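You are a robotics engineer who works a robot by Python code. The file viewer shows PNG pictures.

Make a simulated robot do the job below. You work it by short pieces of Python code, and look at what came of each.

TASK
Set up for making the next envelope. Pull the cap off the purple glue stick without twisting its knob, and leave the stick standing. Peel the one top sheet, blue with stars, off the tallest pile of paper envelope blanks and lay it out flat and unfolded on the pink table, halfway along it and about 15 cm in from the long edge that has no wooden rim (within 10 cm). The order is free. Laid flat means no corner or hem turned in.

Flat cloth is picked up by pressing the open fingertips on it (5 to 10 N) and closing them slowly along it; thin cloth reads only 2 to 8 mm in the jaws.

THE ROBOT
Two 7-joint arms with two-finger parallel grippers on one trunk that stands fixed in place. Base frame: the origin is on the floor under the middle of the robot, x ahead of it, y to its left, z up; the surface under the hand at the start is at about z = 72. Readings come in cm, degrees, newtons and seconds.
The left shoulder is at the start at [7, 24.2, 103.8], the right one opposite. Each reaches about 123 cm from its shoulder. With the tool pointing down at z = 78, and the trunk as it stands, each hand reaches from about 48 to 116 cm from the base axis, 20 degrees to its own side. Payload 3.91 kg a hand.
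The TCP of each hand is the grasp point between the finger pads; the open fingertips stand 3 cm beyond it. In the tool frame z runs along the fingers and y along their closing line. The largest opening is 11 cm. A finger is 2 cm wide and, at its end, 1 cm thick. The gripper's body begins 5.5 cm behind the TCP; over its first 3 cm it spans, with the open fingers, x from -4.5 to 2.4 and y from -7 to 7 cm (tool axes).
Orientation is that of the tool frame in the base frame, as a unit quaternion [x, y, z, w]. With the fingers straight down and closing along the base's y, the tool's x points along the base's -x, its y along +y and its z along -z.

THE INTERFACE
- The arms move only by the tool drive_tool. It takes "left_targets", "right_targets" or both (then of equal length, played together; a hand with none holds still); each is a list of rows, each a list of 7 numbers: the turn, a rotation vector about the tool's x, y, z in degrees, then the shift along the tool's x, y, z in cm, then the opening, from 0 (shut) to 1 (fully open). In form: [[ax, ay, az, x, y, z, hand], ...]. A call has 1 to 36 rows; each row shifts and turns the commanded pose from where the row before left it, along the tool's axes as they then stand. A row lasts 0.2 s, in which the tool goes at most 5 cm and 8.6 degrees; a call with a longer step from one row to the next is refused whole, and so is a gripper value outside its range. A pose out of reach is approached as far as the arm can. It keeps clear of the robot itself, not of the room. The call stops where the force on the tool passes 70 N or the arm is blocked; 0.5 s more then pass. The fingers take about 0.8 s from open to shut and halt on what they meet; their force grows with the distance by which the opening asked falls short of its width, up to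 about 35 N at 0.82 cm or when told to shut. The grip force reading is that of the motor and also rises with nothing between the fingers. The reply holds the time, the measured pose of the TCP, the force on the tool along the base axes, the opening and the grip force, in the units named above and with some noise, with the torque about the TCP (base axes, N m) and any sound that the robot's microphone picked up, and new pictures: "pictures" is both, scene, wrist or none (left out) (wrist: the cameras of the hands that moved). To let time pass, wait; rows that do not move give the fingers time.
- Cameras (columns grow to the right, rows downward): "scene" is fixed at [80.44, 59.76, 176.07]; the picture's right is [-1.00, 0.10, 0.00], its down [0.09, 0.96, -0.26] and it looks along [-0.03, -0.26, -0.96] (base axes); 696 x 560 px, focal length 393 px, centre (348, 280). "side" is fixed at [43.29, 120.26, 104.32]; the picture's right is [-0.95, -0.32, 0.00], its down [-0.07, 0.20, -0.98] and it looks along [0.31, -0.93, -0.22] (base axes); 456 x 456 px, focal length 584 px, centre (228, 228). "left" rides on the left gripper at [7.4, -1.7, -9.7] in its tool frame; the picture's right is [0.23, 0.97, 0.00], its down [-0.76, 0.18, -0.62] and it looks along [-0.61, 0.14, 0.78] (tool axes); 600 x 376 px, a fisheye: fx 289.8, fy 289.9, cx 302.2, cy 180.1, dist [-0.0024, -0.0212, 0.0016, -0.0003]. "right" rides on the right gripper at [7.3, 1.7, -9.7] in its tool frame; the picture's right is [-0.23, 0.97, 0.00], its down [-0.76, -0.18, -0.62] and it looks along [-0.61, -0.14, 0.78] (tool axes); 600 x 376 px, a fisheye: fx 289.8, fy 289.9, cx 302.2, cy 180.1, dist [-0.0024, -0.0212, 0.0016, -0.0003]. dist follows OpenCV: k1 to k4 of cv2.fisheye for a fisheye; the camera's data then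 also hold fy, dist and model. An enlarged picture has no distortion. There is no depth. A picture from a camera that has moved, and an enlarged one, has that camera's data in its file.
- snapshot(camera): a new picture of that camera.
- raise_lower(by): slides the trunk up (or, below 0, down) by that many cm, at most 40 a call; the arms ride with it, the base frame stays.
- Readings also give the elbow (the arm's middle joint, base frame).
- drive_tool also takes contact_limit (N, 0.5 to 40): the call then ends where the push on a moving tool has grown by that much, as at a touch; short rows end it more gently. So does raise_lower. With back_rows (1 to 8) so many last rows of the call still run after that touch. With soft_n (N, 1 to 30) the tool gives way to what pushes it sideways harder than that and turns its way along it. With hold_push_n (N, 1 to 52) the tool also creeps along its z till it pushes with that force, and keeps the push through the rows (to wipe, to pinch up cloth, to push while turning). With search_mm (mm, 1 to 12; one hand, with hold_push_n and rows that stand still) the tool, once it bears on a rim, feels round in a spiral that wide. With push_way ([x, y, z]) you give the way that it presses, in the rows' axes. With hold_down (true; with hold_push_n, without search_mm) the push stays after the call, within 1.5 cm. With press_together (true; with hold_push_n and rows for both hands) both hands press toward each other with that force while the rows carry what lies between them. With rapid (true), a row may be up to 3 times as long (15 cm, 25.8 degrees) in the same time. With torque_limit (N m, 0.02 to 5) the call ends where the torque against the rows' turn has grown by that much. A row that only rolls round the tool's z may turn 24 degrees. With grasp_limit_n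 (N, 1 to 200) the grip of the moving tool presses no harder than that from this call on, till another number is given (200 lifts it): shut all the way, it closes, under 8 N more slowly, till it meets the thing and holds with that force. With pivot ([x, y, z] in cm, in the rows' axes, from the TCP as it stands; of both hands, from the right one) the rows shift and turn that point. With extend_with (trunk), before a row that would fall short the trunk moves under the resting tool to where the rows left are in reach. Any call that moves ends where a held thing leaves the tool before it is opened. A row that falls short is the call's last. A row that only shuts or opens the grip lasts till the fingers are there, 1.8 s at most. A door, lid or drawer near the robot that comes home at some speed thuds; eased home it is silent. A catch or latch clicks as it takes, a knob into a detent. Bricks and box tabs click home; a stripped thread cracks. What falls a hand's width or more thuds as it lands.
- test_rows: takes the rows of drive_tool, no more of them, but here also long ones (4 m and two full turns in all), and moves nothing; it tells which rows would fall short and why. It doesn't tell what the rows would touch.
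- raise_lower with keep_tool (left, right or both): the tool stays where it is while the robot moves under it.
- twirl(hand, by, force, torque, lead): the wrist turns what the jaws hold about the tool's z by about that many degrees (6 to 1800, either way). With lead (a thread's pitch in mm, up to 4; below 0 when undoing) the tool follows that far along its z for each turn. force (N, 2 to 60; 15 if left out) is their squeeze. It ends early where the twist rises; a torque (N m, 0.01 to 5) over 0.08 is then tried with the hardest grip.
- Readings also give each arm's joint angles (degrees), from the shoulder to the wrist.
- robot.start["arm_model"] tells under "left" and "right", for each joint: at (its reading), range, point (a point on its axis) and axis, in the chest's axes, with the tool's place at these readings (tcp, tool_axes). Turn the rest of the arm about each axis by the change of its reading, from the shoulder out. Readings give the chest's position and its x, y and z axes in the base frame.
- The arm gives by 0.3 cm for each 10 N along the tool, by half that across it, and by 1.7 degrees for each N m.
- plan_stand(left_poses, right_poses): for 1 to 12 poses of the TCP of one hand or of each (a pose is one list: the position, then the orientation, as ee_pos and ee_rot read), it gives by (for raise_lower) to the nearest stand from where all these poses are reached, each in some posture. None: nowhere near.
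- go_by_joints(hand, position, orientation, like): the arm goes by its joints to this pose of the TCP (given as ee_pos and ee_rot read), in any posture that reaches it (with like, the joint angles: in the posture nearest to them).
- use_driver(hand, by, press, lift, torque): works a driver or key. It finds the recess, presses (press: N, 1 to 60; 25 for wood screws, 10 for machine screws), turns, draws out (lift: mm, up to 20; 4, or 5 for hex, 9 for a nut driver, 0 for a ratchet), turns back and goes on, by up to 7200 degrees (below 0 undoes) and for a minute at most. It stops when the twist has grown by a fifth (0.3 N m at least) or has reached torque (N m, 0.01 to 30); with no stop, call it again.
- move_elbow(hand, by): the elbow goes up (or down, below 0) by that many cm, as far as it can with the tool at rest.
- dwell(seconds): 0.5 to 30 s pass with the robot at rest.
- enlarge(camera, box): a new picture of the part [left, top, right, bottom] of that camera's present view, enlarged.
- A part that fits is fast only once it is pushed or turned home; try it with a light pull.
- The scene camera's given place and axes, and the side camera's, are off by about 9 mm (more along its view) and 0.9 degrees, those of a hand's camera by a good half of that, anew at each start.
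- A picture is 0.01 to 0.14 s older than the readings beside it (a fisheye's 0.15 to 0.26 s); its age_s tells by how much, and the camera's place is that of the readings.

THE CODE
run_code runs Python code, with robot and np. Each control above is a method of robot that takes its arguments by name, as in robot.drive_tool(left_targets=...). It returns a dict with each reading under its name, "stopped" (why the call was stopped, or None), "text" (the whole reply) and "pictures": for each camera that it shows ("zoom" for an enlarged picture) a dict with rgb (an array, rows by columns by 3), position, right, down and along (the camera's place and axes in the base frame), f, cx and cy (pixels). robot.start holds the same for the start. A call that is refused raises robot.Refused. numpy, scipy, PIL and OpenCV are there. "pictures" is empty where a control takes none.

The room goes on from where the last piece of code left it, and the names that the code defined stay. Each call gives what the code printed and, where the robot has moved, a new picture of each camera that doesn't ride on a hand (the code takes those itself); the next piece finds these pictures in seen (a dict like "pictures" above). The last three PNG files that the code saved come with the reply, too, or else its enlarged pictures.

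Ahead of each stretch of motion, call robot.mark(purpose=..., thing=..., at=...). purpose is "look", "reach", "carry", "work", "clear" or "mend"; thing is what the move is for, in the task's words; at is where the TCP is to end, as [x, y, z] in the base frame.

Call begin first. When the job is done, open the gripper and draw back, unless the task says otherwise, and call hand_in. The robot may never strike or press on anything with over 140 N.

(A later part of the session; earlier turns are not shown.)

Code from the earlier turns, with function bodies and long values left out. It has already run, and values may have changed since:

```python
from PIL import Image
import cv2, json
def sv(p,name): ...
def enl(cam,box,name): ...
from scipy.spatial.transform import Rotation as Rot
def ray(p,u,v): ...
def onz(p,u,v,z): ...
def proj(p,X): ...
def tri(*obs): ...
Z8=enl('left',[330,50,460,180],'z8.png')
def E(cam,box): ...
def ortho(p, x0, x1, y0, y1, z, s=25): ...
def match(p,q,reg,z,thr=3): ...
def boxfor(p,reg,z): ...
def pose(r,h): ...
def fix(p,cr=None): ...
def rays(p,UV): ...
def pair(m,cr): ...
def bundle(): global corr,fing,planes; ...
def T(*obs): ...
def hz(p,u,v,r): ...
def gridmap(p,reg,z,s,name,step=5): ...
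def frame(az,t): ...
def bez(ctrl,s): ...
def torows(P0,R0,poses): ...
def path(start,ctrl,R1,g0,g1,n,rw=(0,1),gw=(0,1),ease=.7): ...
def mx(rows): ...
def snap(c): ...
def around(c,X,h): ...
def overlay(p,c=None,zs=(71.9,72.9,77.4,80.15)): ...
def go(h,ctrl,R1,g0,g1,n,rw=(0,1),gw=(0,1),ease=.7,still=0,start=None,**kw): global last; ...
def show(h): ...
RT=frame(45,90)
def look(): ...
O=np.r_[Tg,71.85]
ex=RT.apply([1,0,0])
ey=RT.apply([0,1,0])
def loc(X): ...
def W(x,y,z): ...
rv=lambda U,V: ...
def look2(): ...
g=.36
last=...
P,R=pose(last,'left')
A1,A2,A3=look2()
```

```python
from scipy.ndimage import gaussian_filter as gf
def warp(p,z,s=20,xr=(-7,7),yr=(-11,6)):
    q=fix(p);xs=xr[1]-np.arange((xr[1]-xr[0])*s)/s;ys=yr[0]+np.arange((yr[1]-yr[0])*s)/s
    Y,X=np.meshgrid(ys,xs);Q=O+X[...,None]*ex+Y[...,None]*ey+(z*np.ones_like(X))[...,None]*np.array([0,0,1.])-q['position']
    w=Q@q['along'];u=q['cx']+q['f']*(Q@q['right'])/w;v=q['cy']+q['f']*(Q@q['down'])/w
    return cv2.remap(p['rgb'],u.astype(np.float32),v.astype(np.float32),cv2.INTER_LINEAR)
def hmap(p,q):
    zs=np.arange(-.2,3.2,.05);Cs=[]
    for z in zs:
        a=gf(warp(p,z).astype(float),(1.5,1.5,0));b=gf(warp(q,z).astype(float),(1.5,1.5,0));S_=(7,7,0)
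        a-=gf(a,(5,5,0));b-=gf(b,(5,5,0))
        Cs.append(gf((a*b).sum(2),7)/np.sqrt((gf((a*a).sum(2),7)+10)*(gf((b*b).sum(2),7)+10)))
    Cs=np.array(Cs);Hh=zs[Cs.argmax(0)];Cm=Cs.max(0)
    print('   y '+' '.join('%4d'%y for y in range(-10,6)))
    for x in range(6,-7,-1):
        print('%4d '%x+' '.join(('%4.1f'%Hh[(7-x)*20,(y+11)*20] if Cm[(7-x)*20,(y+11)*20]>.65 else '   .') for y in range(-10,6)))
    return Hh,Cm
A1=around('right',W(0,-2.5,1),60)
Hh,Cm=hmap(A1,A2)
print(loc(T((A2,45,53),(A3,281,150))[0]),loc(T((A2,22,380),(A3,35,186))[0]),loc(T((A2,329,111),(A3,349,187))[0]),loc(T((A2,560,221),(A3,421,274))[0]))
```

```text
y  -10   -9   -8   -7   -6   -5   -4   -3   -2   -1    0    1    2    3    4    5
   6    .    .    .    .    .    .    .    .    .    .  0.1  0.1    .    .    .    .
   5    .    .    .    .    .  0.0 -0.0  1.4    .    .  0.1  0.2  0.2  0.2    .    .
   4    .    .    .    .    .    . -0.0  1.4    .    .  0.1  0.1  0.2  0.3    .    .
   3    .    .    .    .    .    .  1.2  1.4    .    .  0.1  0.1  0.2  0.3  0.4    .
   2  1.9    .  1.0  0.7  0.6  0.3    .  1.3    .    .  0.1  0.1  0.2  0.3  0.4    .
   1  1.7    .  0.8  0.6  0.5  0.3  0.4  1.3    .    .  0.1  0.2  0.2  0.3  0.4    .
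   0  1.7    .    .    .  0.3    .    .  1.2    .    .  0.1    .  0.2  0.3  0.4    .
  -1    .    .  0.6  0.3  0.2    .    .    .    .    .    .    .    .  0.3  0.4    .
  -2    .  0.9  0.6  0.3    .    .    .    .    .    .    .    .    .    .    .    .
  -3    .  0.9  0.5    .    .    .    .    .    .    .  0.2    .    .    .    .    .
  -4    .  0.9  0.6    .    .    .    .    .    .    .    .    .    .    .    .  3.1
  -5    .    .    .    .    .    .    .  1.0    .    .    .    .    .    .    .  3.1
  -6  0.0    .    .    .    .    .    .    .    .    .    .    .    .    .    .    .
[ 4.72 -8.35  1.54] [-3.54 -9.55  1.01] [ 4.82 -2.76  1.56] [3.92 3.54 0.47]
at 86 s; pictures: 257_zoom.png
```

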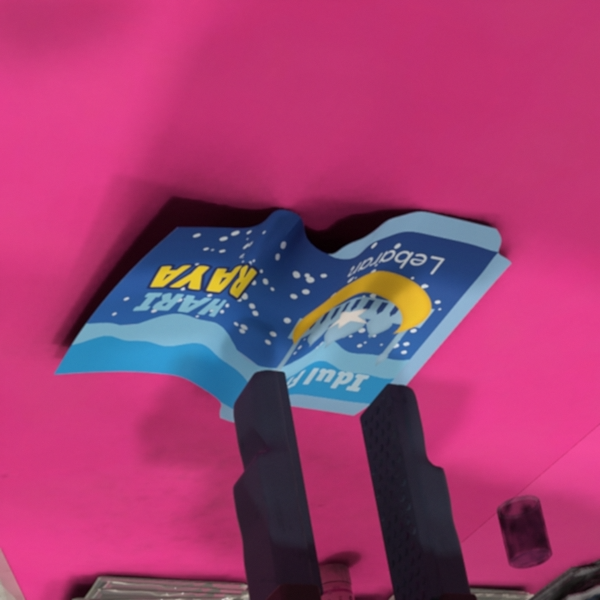

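```python
import scipy.sparse as sp, time
from scipy.linalg import solveh_banded, cho_factor, cho_solve
class Sheet:
    def __init__(s,ky=20,ny=15,nx=10,Ly=13.9,Lx=9.0,lb=6):
        X,Y=np.meshgrid(np.linspace(-Lx/2,Lx/2,nx),np.linspace(-Ly/2,Ly/2,ny));s.U=np.stack([X.ravel(),Y.ravel(),0*X.ravel()],1);s.x=s.U.copy();s.nx,s.ny=nx,ny
        F=[]
        for j in range(ny-1):
            for i in range(nx-1):
                a,b,c,d=j*nx+i,j*nx+i+1,(j+1)*nx+i+1,(j+1)*nx+i
                F+=[(a,b,c),(a,c,d)] if (i+j)%2 else [(a,b,d),(b,c,d)]
        s.F=np.array(F);ed={}
        for f in F:
            for k in range(3): ed[(f[k],f[(k+1)%3])]=f[(k+2)%3]
        s.E=np.array(sorted({tuple(sorted(e)) for e in ed}));s.H=np.array([(a,b,ed[a,b],ed[b,a]) for a,b in s.E if (a,b) in ed and (b,a) in ed])
        s.l0=np.linalg.norm(s.U[s.E[:,0]]-s.U[s.E[:,1]],axis=1);s.t0=np.zeros(len(s.H));h=Ly/(ny-1)
        le=np.linalg.norm(s.U[s.H[:,0]]-s.U[s.H[:,1]],axis=1);s.kb=le**2/h**2;s.yl=np.radians(ky)*h;s.g=h*h/lb**3;s.A0=Lx*Ly
    def copy(s):
        import copy;return copy.deepcopy(s)
    def step(s,pi=(),pt=None,it=3,kd=.02):
        n=len(s.x)
        for _ in range(it):
            x=s.x;K=np.zeros((3*n,3*n));gr=np.zeros(3*n)
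            def add(idx,J,r,k):
                I=(idx[:,:,None]*3+np.arange(3)).reshape(len(idx),-1);J=J.reshape(len(idx),-1);k=k*np.ones(len(idx))
                K.ravel()[:]+=np.bincount((I[:,:,None]*3*n+I[:,None,:]).ravel(),(k[:,None,None]*J[:,:,None]*J[:,None,:]).ravel(),9*n*n);gr[:]+=np.bincount(I.ravel(),(J*(k*r)[:,None]).ravel(),3*n)
            d=x[s.E[:,0]]-x[s.E[:,1]];l=np.linalg.norm(d,axis=1);u=d/l[:,None];ks=300
            add(s.E,np.stack([u,-u],1),l-s.l0,ks)
            w=ks*np.abs(l-s.l0)/l*.7+.02
            Lp=np.zeros((n,n));Lp[s.E[:,0],s.E[:,1]]=-w;Lp+=Lp.T;Lp[np.arange(n),np.arange(n)]=-Lp.sum(1)
            for c in range(3): K[c::3,c::3]+=Lp
            a,b,c,dd=[x[s.H[:,k]] for k in range(4)];e=b-a;L=np.linalg.norm(e,axis=1)[:,None];n1=np.cross(e,c-a);n2=np.cross(dd-a,e)
            th=np.arctan2((np.cross(n2,n1)*e/L).sum(1),(n1*n2).sum(1))
            gc=L*n1/(n1**2).sum(1)[:,None];gd=L*n2/(n2**2).sum(1)[:,None];tc=(((c-a)*e).sum(1)[:,None])/L**2;td=(((dd-a)*e).sum(1)[:,None])/L**2
            s.t0=np.clip(s.t0,th-s.yl,th+s.yl)
            add(s.H,np.stack([-(1-tc)*gc-(1-td)*gd,-tc*gc-td*gd,gc,gd],1),th-s.t0,s.kb)
            D=np.full((n,3),kd);G_=gr.reshape(n,3);G_[:,2]+=s.g;m=x[:,2]<0;D[m,2]+=50;G_[m,2]+=50*x[m,2]
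            if len(pi): D[pi]+=60;G_[pi]+=60*(x[pi]-pt)
            K[np.arange(3*n),np.arange(3*n)]+=D.ravel();bw=3*(2*s.nx+2)
            ab=np.array([np.r_[np.diag(K,-k),np.zeros(k)] for k in range(bw+1)])
            dx=-solveh_banded(ab,gr,lower=True).reshape(n,3);s.x=x+dx*min(1,.15/np.abs(dx).max())
    def relax(s,n=70): s.step(it=n,kd=.01);return s
    def stat(s):
        a,b,c=[s.x[s.F[:,k]] for k in range(3)];return round(np.cross(b-a,c-a)[:,2].sum()/2/s.A0,3),round(s.x[:,2].max(),2)
    def op(s,cols,ra,rb,slack,seed=False):
        # pin material rows ra, rb (pairs) at columns cols to the floor, and bring them to a given slack
        A=np.array([j*s.nx+i for j in ra for i in cols]);B=np.array([j*s.nx+i for j in rb for i in cols]);pi=np.r_[A,B]
        if seed: s.x[:,2]+=.3*np.exp(-s.U[:,1]**2/3)
        p0=s.x[pi].copy();p1=s.U[pi].copy();p1[:len(A),1]+=slack/2;p1[len(A):,1]-=slack/2;p1[:,:2]+=(p0-p1)[:,:2].mean(0)
        for t in np.linspace(0,1,25): s.step(pi,p0+(p1-p0)*t,it=3)
        s.step(pi,p1,it=10);return s.relax()
t0=time.time();MS={}
for ky in (18,28):
    m=Sheet(ky);m.op([4,5],[3,4],[10,11],5.4,True);a=m.stat();m.op([4,5,6],[1,2],[11,12],0);b=m.stat();m.op([7,8],[3,4],[9,10],0);c=m.stat();m.op([1,2],[3,4],[9,10],0);print(ky,a,b,c,m.stat(),time.time()-t0);MS[ky]=m
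    print(m.x[:,2].reshape(15,10).T[[0,5,9]].round(1))
```

```text
18 (np.float64(0.733), np.float64(2.79)) (np.float64(0.958), np.float64(1.32)) (np.float64(0.959), np.float64(1.34)) (np.float64(0.962), np.float64(1.24)) 0.6998405456542969
[[-0.   0.   0.   0.  -0.   0.4  0.9  1.2  0.9  0.5 -0.   0.2  0.2  0.3
   0.4]
 [ 0.   0.   0.1  0.   0.   0.4  0.8  1.2  0.8  0.4 -0.   0.1  0.2  0.2
   0.3]
 [-0.   0.   0.   0.  -0.   0.4  0.8  1.2  0.8  0.4 -0.   0.1  0.2  0.2
   0.3]]
28 (np.float64(0.79), np.float64(2.64)) (np.float64(0.929), np.float64(1.66)) (np.float64(0.93), np.float64(1.67)) (np.float64(0.933), np.float64(1.59)) 1.3963463306427002
[[ 0.2  0.2  0.1  0.1 -0.   0.6  1.1  1.6  1.1  0.6 -0.   0.1  0.2  0.3
   0.3]
 [ 0.3  0.2  0.2  0.1  0.   0.6  1.1  1.6  1.1  0.6 -0.   0.1  0.2  0.3
   0.4]
 [ 0.2  0.2  0.1  0.1 -0.   0.6  1.1  1.5  1.1  0.6 -0.   0.1  0.2  0.3
   0.4]]
at 86 s; pictures: none, as the robot has not moved
```

```python
f2=lambda t:'(%.3f %.2f)'%t
for ky in (18,28):
    for ra,rb in [([1,2],[7]),([1,2],[6,7]),([2],[7]),([1],[7]),([2],[6,7]),([1,2],[7,8])]:
        for sl in (.4,.8,1.3,2.0):
            m=MS[ky].copy();m.op([4,5],ra,rb,sl);a=m.stat();m.op([4,5],[14-r for r in rb],[14-r for r in ra],sl)
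            print(ky,ra,rb,sl,f2(a),f2(m.stat()),m.x[:,2].reshape(15,10).T[5].round(1).tolist())
```

```text
18 [1, 2] [7] 0.4 (0.971 1.03) (0.969 1.12) [-0.0, 0.0, 0.0, 0.0, 0.0, 0.6, 0.8, 0.9, 0.8, 0.6, 0.0, 0.0, -0.0, -0.0, -0.0]
18 [1, 2] [7] 0.8 (0.955 1.33) (0.956 1.01) [-0.0, -0.0, 0.0, 0.0, 0.0, 0.6, 0.6, 0.5, 0.7, 1.0, 0.2, 0.1, 0.0, 0.0, -0.0]
18 [1, 2] [7] 1.3 (0.912 1.97) (0.882 1.36) [-0.0, 0.0, 0.0, 0.0, 0.0, 0.5, 1.0, 0.2, 0.2, 0.3, 0.4, 1.3, 0.5, 0.3, 0.1]
18 [1, 2] [7] 2.0 (0.840 2.66) (0.808 1.59) [-0.0, 0.0, 0.0, 0.1, 0.1, 0.8, 1.4, 0.4, 0.9, 1.6, 0.6, -0.0, 0.2, 0.1, -0.0]
18 [1, 2] [6, 7] 0.4 (0.965 1.18) (0.969 0.92) [-0.0, 0.0, 0.0, 0.0, 0.0, 0.6, 0.6, 0.8, 0.5, 0.2, 0.0, 0.4, 0.2, 0.1, -0.0]
18 [1, 2] [6, 7] 0.8 (0.941 1.51) (0.933 0.93) [-0.0, 0.0, 0.0, 0.1, 0.2, 0.9, 0.4, 0.6, 0.5, 0.9, 0.2, 0.1, 0.0, -0.0, -0.0]
18 [1, 2] [6, 7] 1.3 (0.909 1.61) (0.869 1.15) [-0.0, -0.0, 0.0, 0.0, 0.1, 1.1, 0.4, 0.6, 0.4, 1.1, 0.2, 0.1, 0.0, 0.0, -0.0]
18 [1, 2] [6, 7] 2.0 (0.851 1.31) (0.738 1.41) [0.0, 0.0, 0.1, 0.1, 0.2, 0.8, 0.7, 0.9, 0.6, 0.7, 0.1, 0.1, 0.0, 0.0, 0.0]
18 [2] [7] 0.4 (0.970 0.95) (0.974 0.97) [-0.0, 0.1, 0.1, 0.3, 0.0, 0.3, 0.6, 0.8, 0.7, 0.6, 0.0, 0.0, 0.0, 0.0, 0.0]
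18 [2] [7] 0.8 (0.957 1.32) (0.958 0.95) [-0.0, -0.0, 0.0, 0.0, 0.0, 0.6, 0.5, 0.5, 0.7, 0.9, 0.2, 0.1, 0.0, -0.0, -0.0]
18 [2] [7] 1.3 (0.918 1.99) (0.895 1.20) [-0.0, 0.0, 0.0, 0.0, -0.0, 0.6, 0.9, 0.2, 0.2, 0.2, 0.4, 1.1, 0.3, 0.1, 0.0]
18 [2] [7] 2.0 (0.843 2.65) (0.454 1.80) [-0.0, 0.0, 0.0, 0.0, 0.0, 0.6, 1.1, 0.1, 0.2, 0.4, 0.6, 1.2, 1.1, 1.1, 1.0]
18 [1] [7] 0.4 (0.970 1.03) (0.973 1.00) [-0.0, 0.0, 0.1, 0.2, 0.0, 0.3, 0.7, 0.9, 0.7, 0.3, 0.0, 0.3, 0.1, 0.1, -0.0]
18 [1] [7] 0.8 (0.950 1.29) (0.957 0.65) [-0.0, 0.1, 0.3, 0.6, 0.0, 0.1, 0.2, 0.4, 0.2, 0.1, 0.0, 0.6, 0.4, 0.1, 0.0]
18 [1] [7] 1.3 (0.921 1.99) (0.907 1.06) [-0.0, 0.0, 0.0, 0.0, 0.0, 0.6, 1.0, 0.2, 0.1, 0.1, 0.0, 0.5, 1.0, 0.2, 0.1]
18 [1] [7] 2.0 (0.844 2.64) (0.589 2.04) [0.0, 0.0, 0.1, 0.1, 0.1, 0.7, 1.1, 0.1, 0.2, 0.3, 0.4, 1.0, 1.5, 1.5, 1.5]
18 [2] [6, 7] 0.4 (0.970 0.93) (0.973 0.79) [-0.0, 0.1, 0.1, 0.4, 0.0, 0.3, 0.5, 0.7, 0.5, 0.2, 0.0, 0.4, 0.2, 0.1, -0.0]
18 [2] [6, 7] 0.8 (0.943 1.51) (0.938 0.91) [-0.0, 0.0, 0.0, 0.1, 0.2, 0.9, 0.4, 0.6, 0.4, 0.2, 0.2, 0.9, 0.4, 0.2, -0.0]
18 [2] [6, 7] 1.3 (0.911 1.62) (0.870 1.31) [-0.0, 0.0, 0.0, 0.1, 0.2, 1.1, 0.5, 0.7, 0.6, 0.5, 0.5, 1.3, 0.4, 0.2, -0.0]
18 [2] [6, 7] 2.0 (0.851 1.30) (0.750 1.44) [0.0, 0.0, 0.0, 0.1, 0.2, 0.8, 0.7, 0.9, 0.8, 0.7, 0.5, 1.4, 0.7, 0.4, -0.0]
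18 [1, 2] [7, 8] 0.4 (0.970 1.03) (0.968 1.12) [-0.0, 0.0, 0.0, 0.0, 0.0, 0.6, 0.8, 0.9, 0.8, 0.6, 0.0, 0.0, -0.0, -0.0, -0.0]
18 [1, 2] [7, 8] 0.8 (0.954 1.27) (0.954 1.04) [-0.0, 0.0, 0.0, 0.0, 0.0, 0.6, 0.5, 0.5, 0.8, 1.0, 0.2, 0.1, 0.0, 0.0, -0.0]
18 [1, 2] [7, 8] 1.3 (0.910 1.97) (0.910 1.38) [0.4, 0.3, 0.2, 0.1, -0.0, 0.4, 0.6, 0.1, 0.1, 0.3, 0.4, 1.3, 0.6, 0.3, 0.1]
18 [1, 2] [7, 8] 2.0 (0.853 2.13) (0.854 1.12) [0.4, 0.4, 0.3, 0.2, 0.0, 0.5, 0.6, 0.0, 0.1, 0.2, 0.2, 1.0, 0.7, 0.5, 0.2]
28 [1, 2] [7] 0.4 (0.949 1.33) (0.949 1.39) [0.3, 0.3, 0.2, 0.1, 0.0, 0.6, 1.0, 1.3, 1.0, 0.6, 0.0, 0.1, 0.2, 0.3, 0.4]
28 [1, 2] [7] 0.8 (0.944 1.42) (0.939 1.52) [-0.0, 0.0, 0.0, 0.0, 0.0, 0.8, 1.1, 1.3, 1.1, 0.9, 0.1, 0.0, -0.0, -0.0, -0.0]
28 [1, 2] [7] 1.3 (0.905 1.98) (0.921 1.47) [-0.0, 0.0, 0.0, 0.0, 0.1, 0.9, 0.9, 1.0, 1.3, 1.2, 0.3, 0.1, 0.1, 0.0, -0.0]
28 [1, 2] [7] 2.0 (0.869 1.73) (0.792 1.73) [0.0, 0.0, 0.0, 0.1, 0.1, 1.1, 1.4, 1.2, 1.2, 0.9, 0.2, 0.1, 0.0, 0.0, -0.0]
28 [1, 2] [6, 7] 0.4 (0.945 1.40) (0.948 1.40) [-0.0, 0.1, 0.1, 0.3, 0.0, 0.5, 1.0, 1.4, 1.0, 0.5, 0.0, 0.3, 0.1, 0.1, -0.0]
28 [1, 2] [6, 7] 0.8 (0.917 1.85) (0.923 1.62) [-0.0, 0.0, 0.0, 0.1, 0.2, 1.0, 1.1, 1.4, 1.1, 1.1, 0.3, 0.1, 0.0, 0.0, -0.0]
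28 [1, 2] [6, 7] 1.3 (0.875 2.24) (0.874 1.63) [-0.0, 0.1, 0.2, 0.3, 0.6, 1.5, 1.2, 1.4, 1.2, 1.6, 0.6, 0.4, 0.2, 0.1, -0.0]
28 [1, 2] [6, 7] 2.0 (0.841 1.79) (0.752 1.91) [0.1, 0.1, 0.2, 0.3, 0.4, 1.1, 1.2, 1.5, 1.1, 0.9, 0.2, 0.2, 0.2, 0.2, 0.2]
28 [2] [7] 0.4 (0.944 1.43) (0.952 1.32) [0.3, 0.3, 0.3, 0.3, 0.0, 0.5, 0.9, 1.3, 1.0, 0.6, 0.0, 0.2, 0.3, 0.4, 0.6]
28 [2] [7] 0.8 (0.944 1.42) (0.940 1.51) [-0.0, 0.0, 0.0, 0.0, 0.0, 0.8, 1.1, 1.3, 1.1, 0.8, 0.1, 0.0, -0.0, -0.0, -0.0]
28 [2] [7] 1.3 (0.909 1.95) (0.925 1.44) [-0.0, 0.0, 0.0, 0.0, 0.1, 0.9, 0.9, 1.0, 1.2, 1.2, 0.3, 0.1, 0.0, 0.0, -0.0]
28 [2] [7] 2.0 (0.869 1.79) (0.797 1.77) [0.0, 0.0, 0.0, 0.1, 0.1, 1.1, 1.3, 1.2, 1.2, 1.0, 0.2, 0.1, 0.0, 0.0, -0.0]
28 [1] [7] 0.4 (0.943 1.43) (0.944 1.43) [0.4, 0.4, 0.3, 0.2, 0.0, 0.5, 1.0, 1.4, 1.0, 0.5, -0.0, 0.2, 0.3, 0.4, 0.5]
28 [1] [7] 0.8 (0.946 1.31) (0.952 1.24) [-0.0, 0.1, 0.2, 0.4, 0.0, 0.4, 0.8, 1.2, 0.8, 0.4, 0.0, 0.4, 0.2, 0.1, -0.0]
28 [1] [7] 1.3 (0.912 1.73) (0.923 1.42) [-0.0, 0.3, 0.6, 1.1, 0.4, 0.6, 0.8, 1.1, 1.2, 1.1, 0.2, 0.1, 0.0, 0.0, -0.0]
28 [1] [7] 2.0 (0.870 1.80) (0.817 1.83) [-0.0, 0.0, 0.1, 0.1, 0.2, 1.2, 1.6, 1.4, 1.2, 1.1, 1.0, 1.8, 1.5, 0.6, 0.0]
28 [2] [6, 7] 0.4 (0.944 1.43) (0.946 1.43) [0.1, 0.1, 0.2, 0.2, 0.0, 0.5, 1.0, 1.4, 1.0, 0.5, 0.0, 0.2, 0.2, 0.2, 0.2]
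28 [2] [6, 7] 0.8 (0.935 1.50) (0.944 0.88) [-0.0, 0.1, 0.3, 0.6, -0.0, 0.2, 0.5, 0.9, 0.5, 0.2, 0.0, 0.6, 0.3, 0.1, -0.0]
28 [2] [6, 7] 1.3 (0.878 2.25) (0.879 1.67) [-0.0, 0.1, 0.2, 0.4, 0.6, 1.6, 1.2, 1.5, 1.3, 1.6, 0.7, 0.4, 0.2, 0.1, -0.0]
28 [2] [6, 7] 2.0 (0.842 1.80) (0.753 1.92) [0.0, 0.1, 0.2, 0.3, 0.4, 1.2, 1.2, 1.5, 1.1, 0.9, 0.2, 0.2, 0.2, 0.2, 0.2]
28 [1, 2] [7, 8] 0.4 (0.949 1.36) (0.947 1.44) [0.2, 0.2, 0.1, 0.1, 0.0, 0.7, 1.0, 1.3, 1.0, 0.7, 0.0, 0.1, 0.1, 0.2, 0.2]
28 [1, 2] [7, 8] 0.8 (0.943 1.42) (0.938 1.52) [-0.0, 0.0, 0.0, 0.0, 0.0, 0.8, 1.1, 1.3, 1.1, 0.9, 0.1, 0.0, -0.0, -0.0, -0.0]
28 [1, 2] [7, 8] 1.3 (0.902 2.00) (0.918 1.45) [-0.0, 0.0, 0.0, 0.0, 0.1, 0.9, 0.8, 1.0, 1.3, 1.2, 0.3, 0.2, 0.1, 0.0, -0.0]
28 [1, 2] [7, 8] 2.0 (0.865 1.76) (0.824 1.66) [0.6, 0.5, 0.4, 0.2, 0.0, 1.0, 0.9, 1.1, 1.3, 1.2, 0.3, 0.2, 0.1, 0.1, 0.0]
at 86 s; pictures: none, as the robot has not moved
```

```python
q=fix(A2)
for u,v,z in [(45,53,1.54),(39,140,1.25),(33,220,1.0),(27,300,1),(22,380,1.0),(560,221,.47),(541,203,.4),(515,320,.45),(472,415,.45),(262,130,.1),(290,146,1.3),(329,111,1.5),(232,240,.2),(285,230,1.3)]: print((u,v),loc(onz(q,u,v,71.85+z)))
zz=fix(Z8)
A_=onz(zz,50,395,77.88);C_=onz(zz,381,206,77.88);D_=onz(zz,402,204,77.88);print(np.linalg.norm(A_-C_),np.linalg.norm(A_-D_))
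sv({'rgb':around('right',W(3.5,-3,1),26)['rgb'][::-1,::-1]},'r.png');sv(around('left',W(3.5,-3,1),55),'l.png')
```

```text
(45, 53) [ 4.66 -8.39  1.54]
(39, 140) [ 2.96 -8.69  1.25]
(33, 220) [ 1.08 -9.    1.  ]
(27, 300) [-1.04 -9.27  1.  ]
(22, 380) [-3.56 -9.55  1.  ]
(560, 221) [3.93 3.55 0.47]
(541, 203) [4.2  2.92 0.4 ]
(515, 320) [1.25 3.6  0.45]
(472, 415) [-1.94  3.66  0.45]
(262, 130) [ 4.09 -4.02  0.1 ]
(290, 146) [ 4.14 -3.32  1.3 ]
(329, 111) [ 5.01 -2.66  1.5 ]
(232, 240) [ 1.47 -4.33  0.2 ]
(285, 230) [ 2.37 -3.07  1.3 ]
13.298950679821031 13.935625062453873
at 86 s; pictures: r.png, l.png
```

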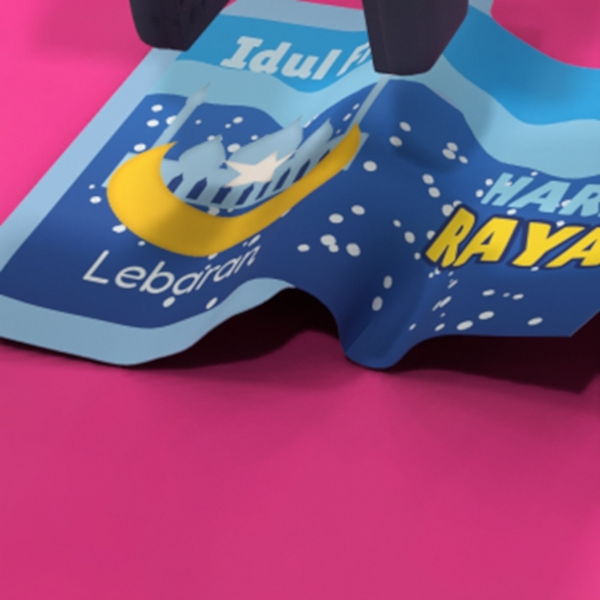

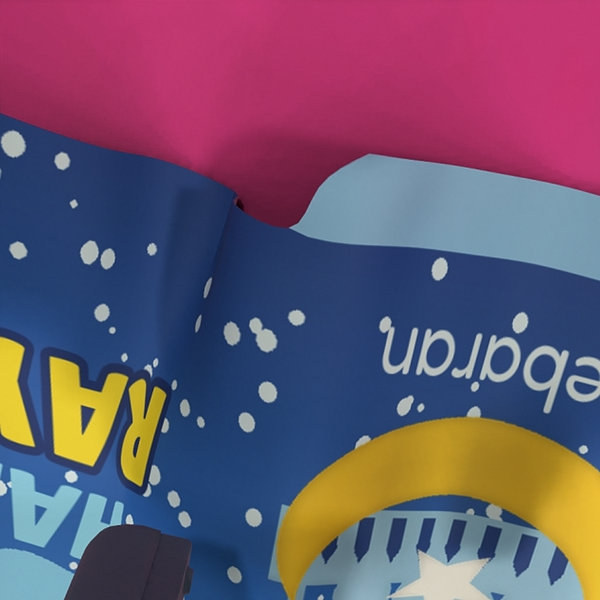

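```python
robot.mark(purpose='mend',thing='top sheet, blue with stars',at=list(map(float,W(3.4,-2.6,3.15))))
g=1.25/11
st=pose(last,'left')
ps=path(st,[W(3.4,-3.5,6.6),W(3.4,-3.5,4.7)],RT,.3,g,5,gw=(0,.7),ease=.5)+[(W(3.4,y,z),RT,g) for y,z in [(-3.35,4.35),(-3.05,4.05),(-2.8,3.8),(-2.6,3.55)]]
last=robot.drive_tool(left_targets=torows(*st,ps));show('left');print(loc(pose(last,'left')[0]))
A1,A2,A3=look2()
```

```text
left stopped None t 87.7 {'ee_pos': [80.91, 12.92, 75.42], 'ee_rot': [-0.384, 0.923, -0.003, -0.002], 'ft_force': [0.9, -0.6, 0.1], 'wrist_torque': [-0.02, -0.02, 0.02], 'width': 1.2, 'grip_force': 0.2, 'elbow': [51.94, 54.07, 98.23]} []
[ 3.16 -2.61  3.57]
at 88 s; pictures: scene, side, a.png, b.png
```

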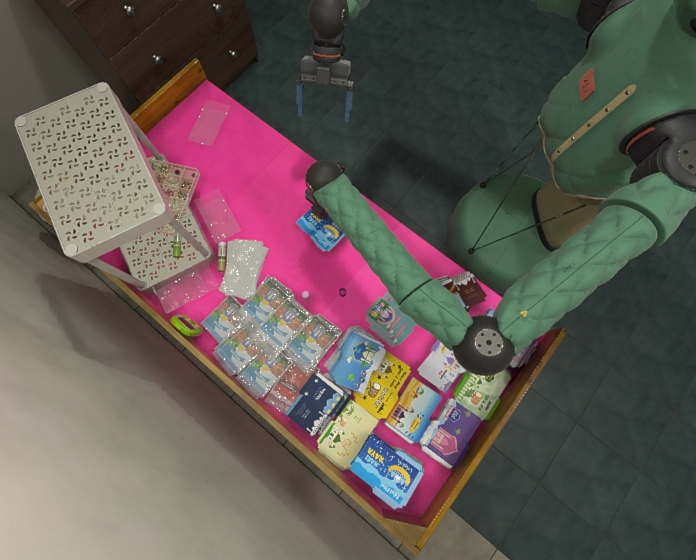

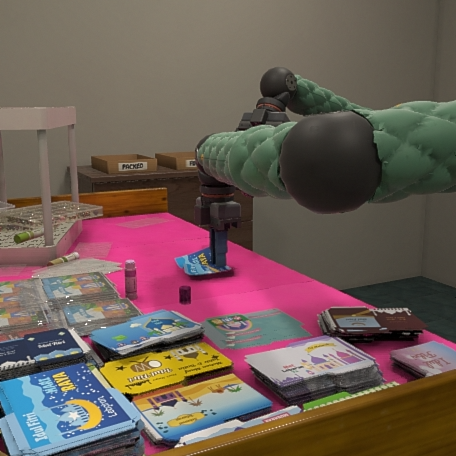

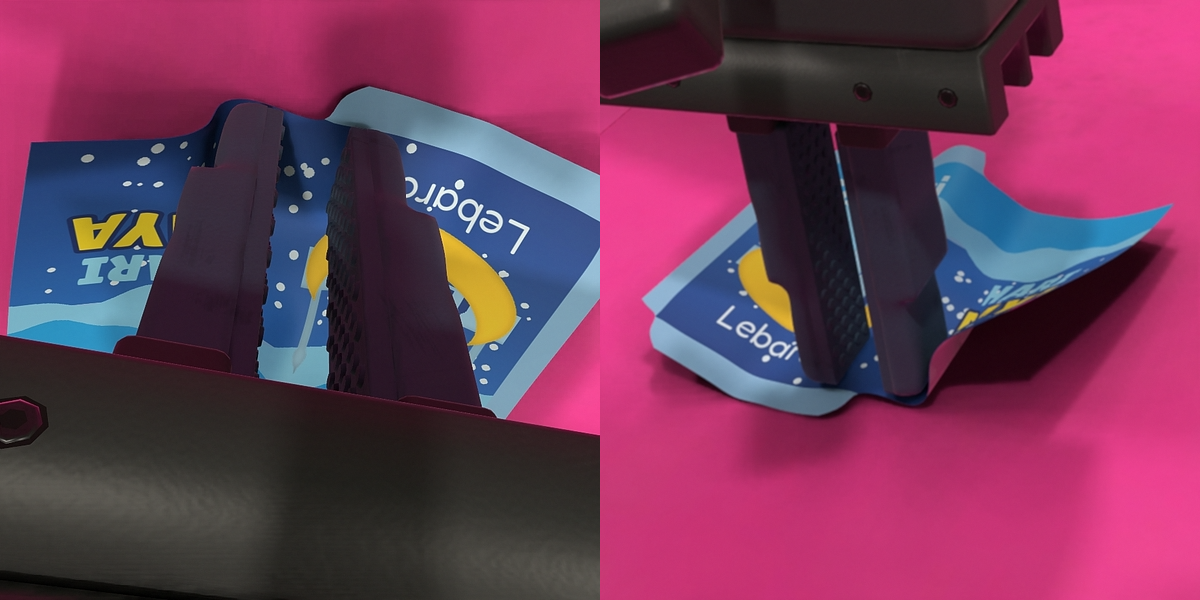

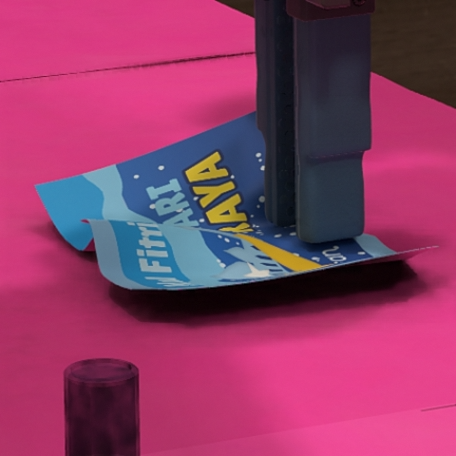

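```python
last=robot.drive_tool(left_targets=[[0,0,0,0,0,0,g]]*6+[[0,0,0,0,0,0,float(x)] for x in np.linspace(g+.03,.40,9)],hold_push_n=18);show('left')
print(loc(pose(last,'left')[0]))
A1,A2,A3=look2()
```

```text
left stopped None t 91.4 {'ee_pos': [80.97, 12.57, 75.0], 'ee_rot': [-0.385, 0.923, 0.0, 0.003], 'ft_force': [2.4, -3.0, 17.5], 'wrist_torque': [0.08, 0.15, 0.0], 'width': 4.35, 'grip_force': 0.0, 'elbow': [51.84, 54.22, 98.4]} []
[ 3.37 -2.9   3.15]
at 92 s; pictures: scene, side, a.png, b.png
```

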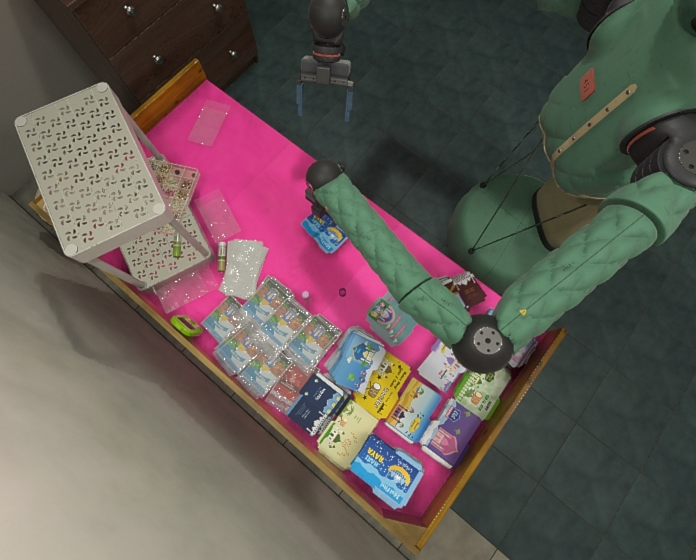

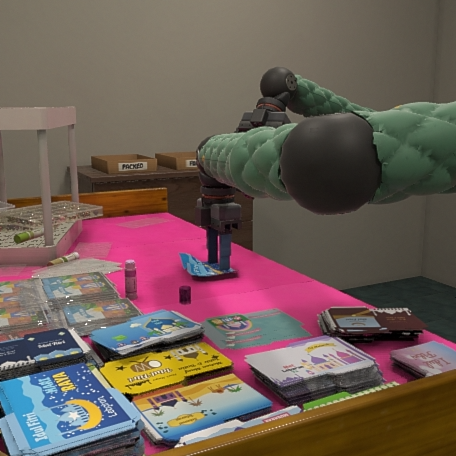

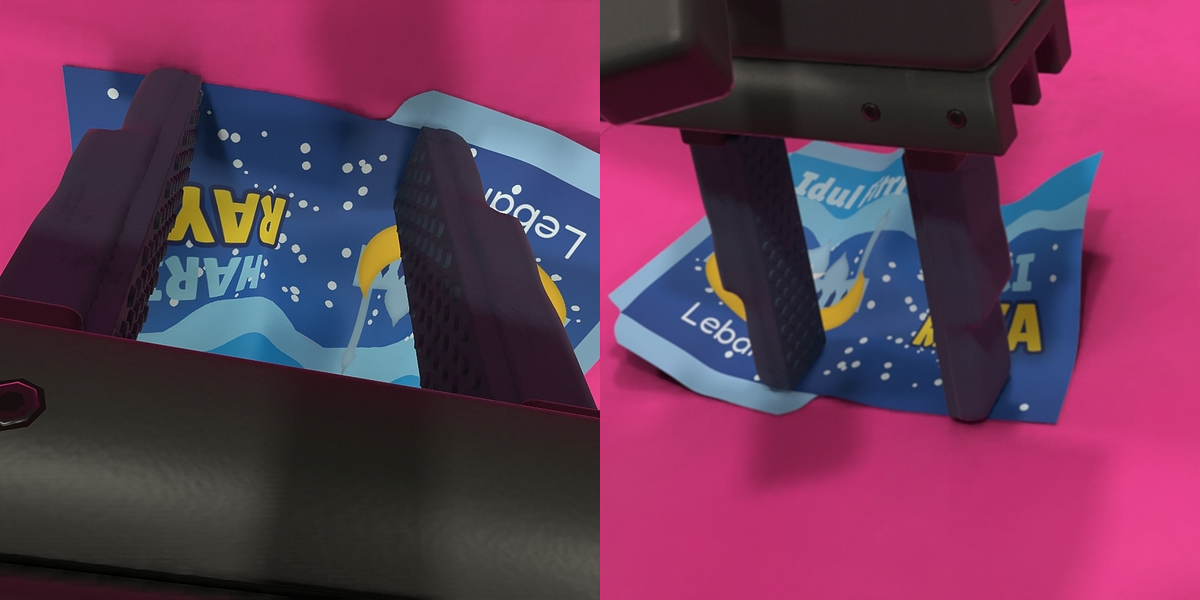

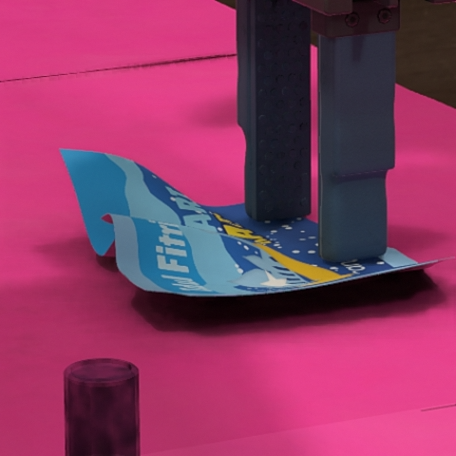

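```python
robot.mark(purpose='clear',thing='top sheet, blue with stars',at=list(map(float,W(0,-1.5,8))))
P,R=pose(last,'left')
go('left',[W(3.3,-2.8,7),W(2.5,-2.5,8),W(0,-1.5,8.2)],RT,.4,.4,7,ease=1,start=(P-[0,0,.5],R))
def look2(y=-1.5):
    H1=around('right',W(0,y,1),58);H2=around('left',W(0,y,1),120);H3=around('side',W(0,y,1),36)
    Image.fromarray(np.hstack([H2['rgb'],H1['rgb'][::-1,::-1]])).save('a.png');sv(H3,'b.png');return H1,H2,H3
A1,A2,A3=look2();Hh,Cm=hmap(A1,A2)
```

```text
left stopped None t 93.3 {'ee_pos': [82.2, 16.24, 79.8], 'ee_rot': [-0.386, 0.923, -0.002, -0.005], 'ft_force': [0.0, 0.3, -0.1], 'wrist_torque': [-0.02, -0.03, 0.01], 'width': 4.43, 'grip_force': 0.0, 'elbow': [50.9, 56.2, 100.33]} []
   y  -10   -9   -8   -7   -6   -5   -4   -3   -2   -1    0    1    2    3    4    5
   6    .    .    .    .    .    .    .    .    .    .    .    .  0.3  0.4    .    .
   5    .    .    .    .    .    .    .    .    .    .    .    .  0.3  0.4  0.6    .
   4    .    .    .    .    .    .    .  0.1    .  1.2    .    .  0.2  0.4  0.6  0.7
   3    .    .    .    .    .    .    .    .  1.1  1.2    .    .  0.2  0.3  0.4  0.6
   2    .    .    .    .    .  0.9    .  0.5  1.1    .    .    .  0.2  0.4  0.5  0.6
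   1    .    .    .    .  1.1  0.9  0.7  0.5    .  1.1    .    .  0.2  0.3  0.5  0.5
   0    .    .    .    .  1.1  1.0  0.7  0.6  0.8  1.1    .    .  0.2  0.3  0.4  0.5
  -1  0.1    .    .    .  1.1    .    .    .  0.6  1.1    .  0.6  0.2    .  0.4  0.5
  -2  0.8    .    .  1.3    .    .    .    .  0.7  1.2    .    .    .    .    .    .
  -3  1.5    .  1.2  1.2    .    .    .    .  0.6  1.2    .    .  0.2    .    .    .
  -4    .    .  1.2    .    .    .    .  0.3  0.4  0.9    .    .    .    .    .    .
  -5    .  2.8    .    .    .    .    .  0.3  0.6    .    .    .  0.3    .    .    .
  -6    .    .    .    .    .    .    .    .    .    .    .    .    .    .    .    .
at 93 s; pictures: scene, side, a.png, b.png
```

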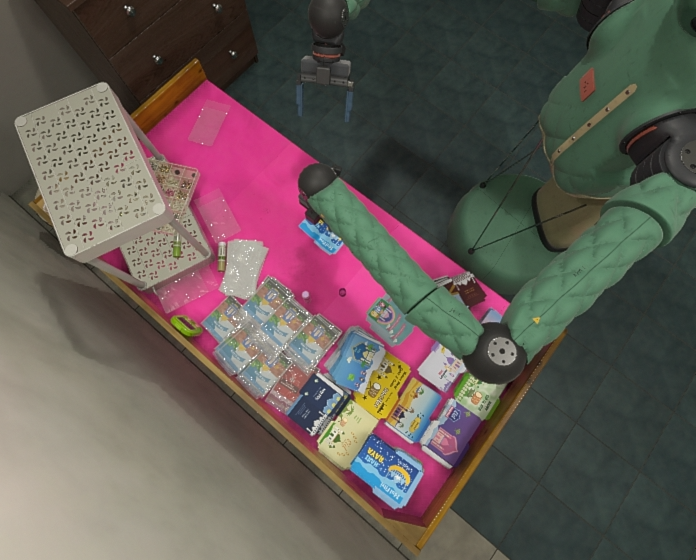

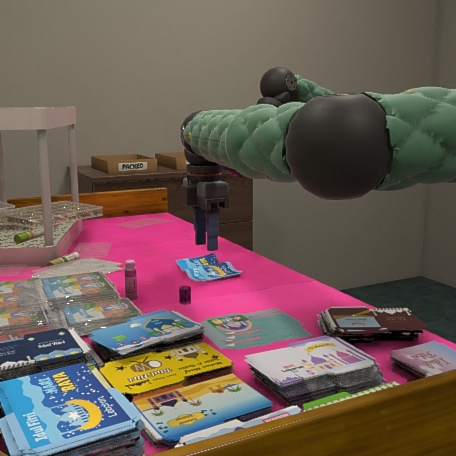

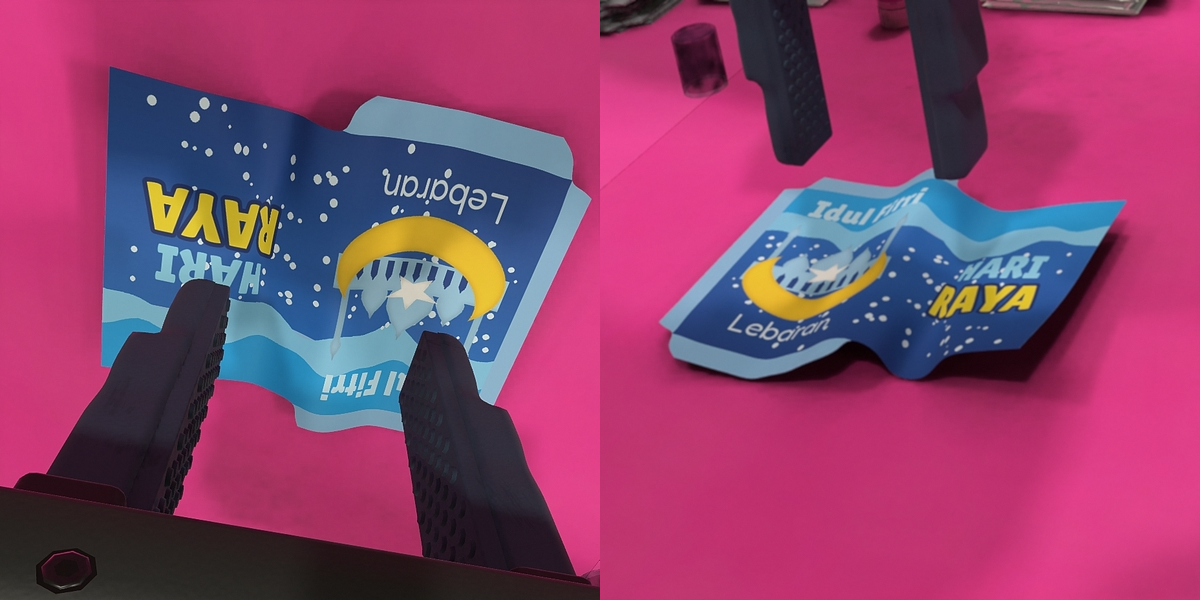

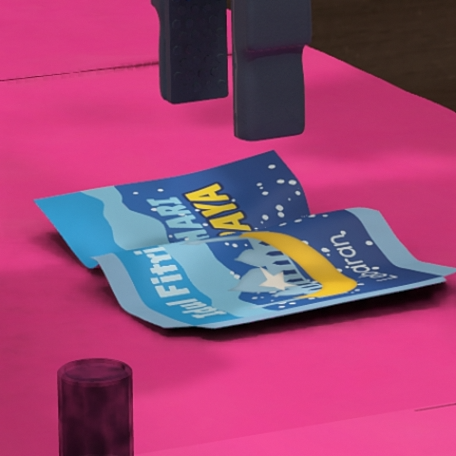

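```python
pts={}
for n,obs in [('dark',[(A2,110,66),(A3,274,150),rv(1022,350)]),('light',[rv(1127,199),(A3,34,199),(A2,101,366)]),('flapN',[(A2,591,198),rv(659,322),(A3,445,279)]),('flapF',[rv(783,190),(A3,213,328)])]:
    X,e=T(*obs);pts[n]=X;print(n,loc(X),e)
print(np.linalg.norm((pts['dark']-pts['flapN'])[:2])/13.94,np.linalg.norm((pts['light']-pts['flapF'])[:2])/13.94,np.mean(list(pts.values()),0))
```

```text
dark [ 4.14 -7.05  1.88] [0.04, 0.02, 0.05]
light [-4.21 -7.46  1.18] [0.05, 0.05, 0.01]
flapN [4.   5.4  0.79] [0.04, 0.01, 0.04]
flapF [-3.83  5.78  0.46] [0.02, 0.02]
0.8933195961273999 0.9504599216411068 [81.87 16.39 72.93]
at 93 s; pictures: none, as the robot has not moved
```

```python
robot.mark(purpose='mend',thing='top sheet, blue with stars',at=list(map(float,W(.9,-.9,3.15))))
g=1.5/11
RT2=RT*Rot.from_rotvec(np.radians([.4,0,0]))
go('left',[W(.9,-.9,7),W(.9,-.9,5.5),W(.9,-.9,3.55)],RT2,.4,g,7,gw=(0,.45),rw=(0,.6))
last=robot.drive_tool(left_targets=[[0,0,0,0,0,0,g]]*5+[[0,0,0,0,0,0,float(x)] for x in np.linspace(g+.03,.40,9)],hold_push_n=18);show('left')
print(loc(pose(last,'left')[0]))
A1,A2,A3=look2(-.5)
```

```text
left stopped None t 95.1 {'ee_pos': [81.24, 15.77, 75.47], 'ee_rot': [-0.38, 0.925, -0.005, 0.0], 'ft_force': [-0.3, -0.2, 0.8], 'wrist_torque': [-0.01, 0.01, 0.0], 'width': 1.52, 'grip_force': 0.1, 'elbow': [50.36, 55.96, 97.9]} []
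left stopped None t 98.0 {'ee_pos': [81.4, 15.65, 75.07], 'ee_rot': [-0.378, 0.926, -0.003, -0.001], 'ft_force': [2.9, -3.8, 17.6], 'wrist_torque': [0.22, 0.21, 0.01], 'width': 4.31, 'grip_force': 0.1, 'elbow': [50.54, 55.57, 98.01]} []
[ 0.88 -1.03  3.22]
at 98 s; pictures: scene, side, a.png, b.png
```

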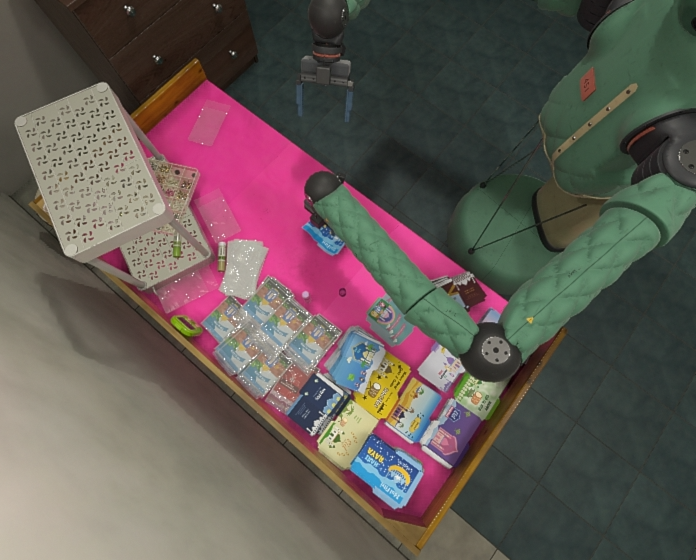

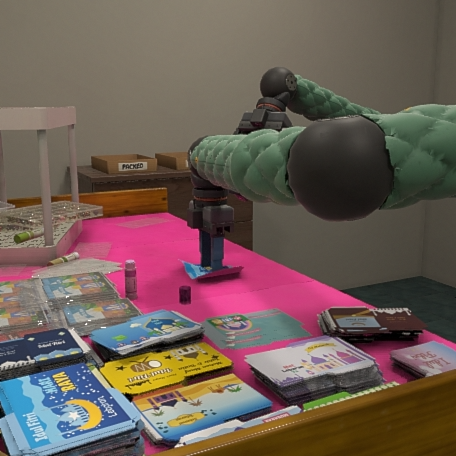

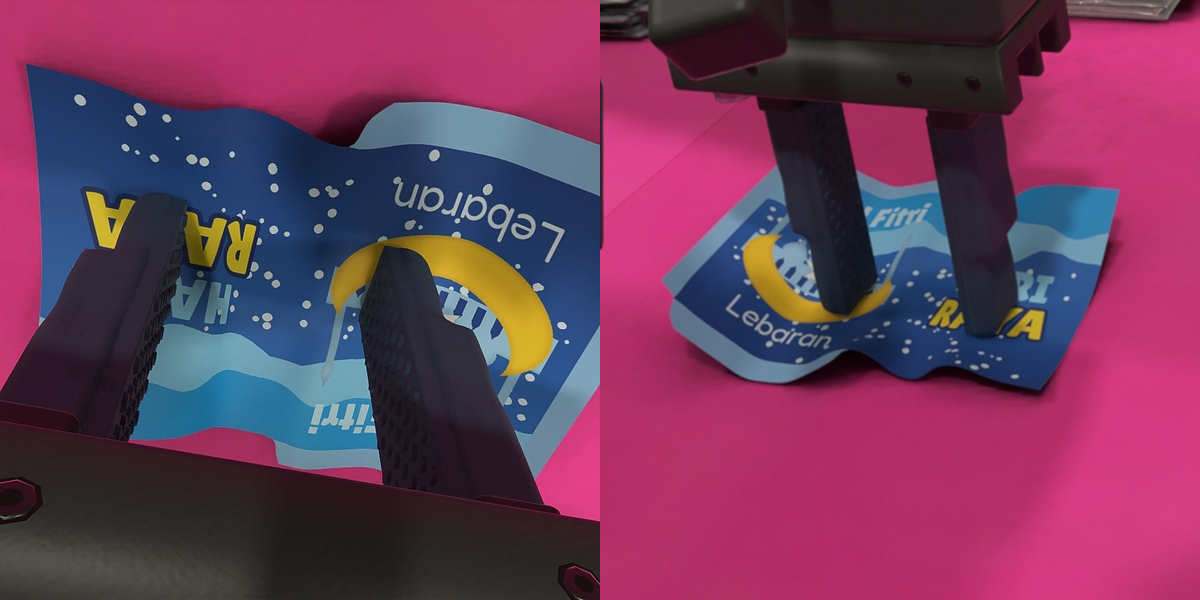

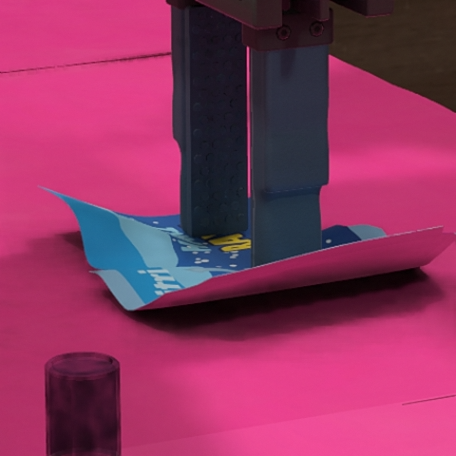

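```python
last=robot.drive_tool(left_targets=[[-.55,0,0,0,-.03,0,.40]]*3+[[0,0,0,0,0,0,float(x)] for x in np.linspace(.40,.70,11)],hold_push_n=18);show('left')
print(loc(pose(last,'left')[0]))
A1,A2,A3=look2(-1)
```

```text
left stopped None t 101.2 {'ee_pos': [81.33, 15.58, 74.98], 'ee_rot': [-0.378, 0.926, 0.0, 0.0], 'ft_force': [-1.0, 1.4, 18.5], 'wrist_torque': [-0.36, -0.22, -0.05], 'width': 7.7, 'grip_force': 0.1, 'elbow': [50.81, 55.85, 97.72]} []
[ 0.98 -1.03  3.13]
at 101 s; pictures: scene, side, a.png, b.png
```

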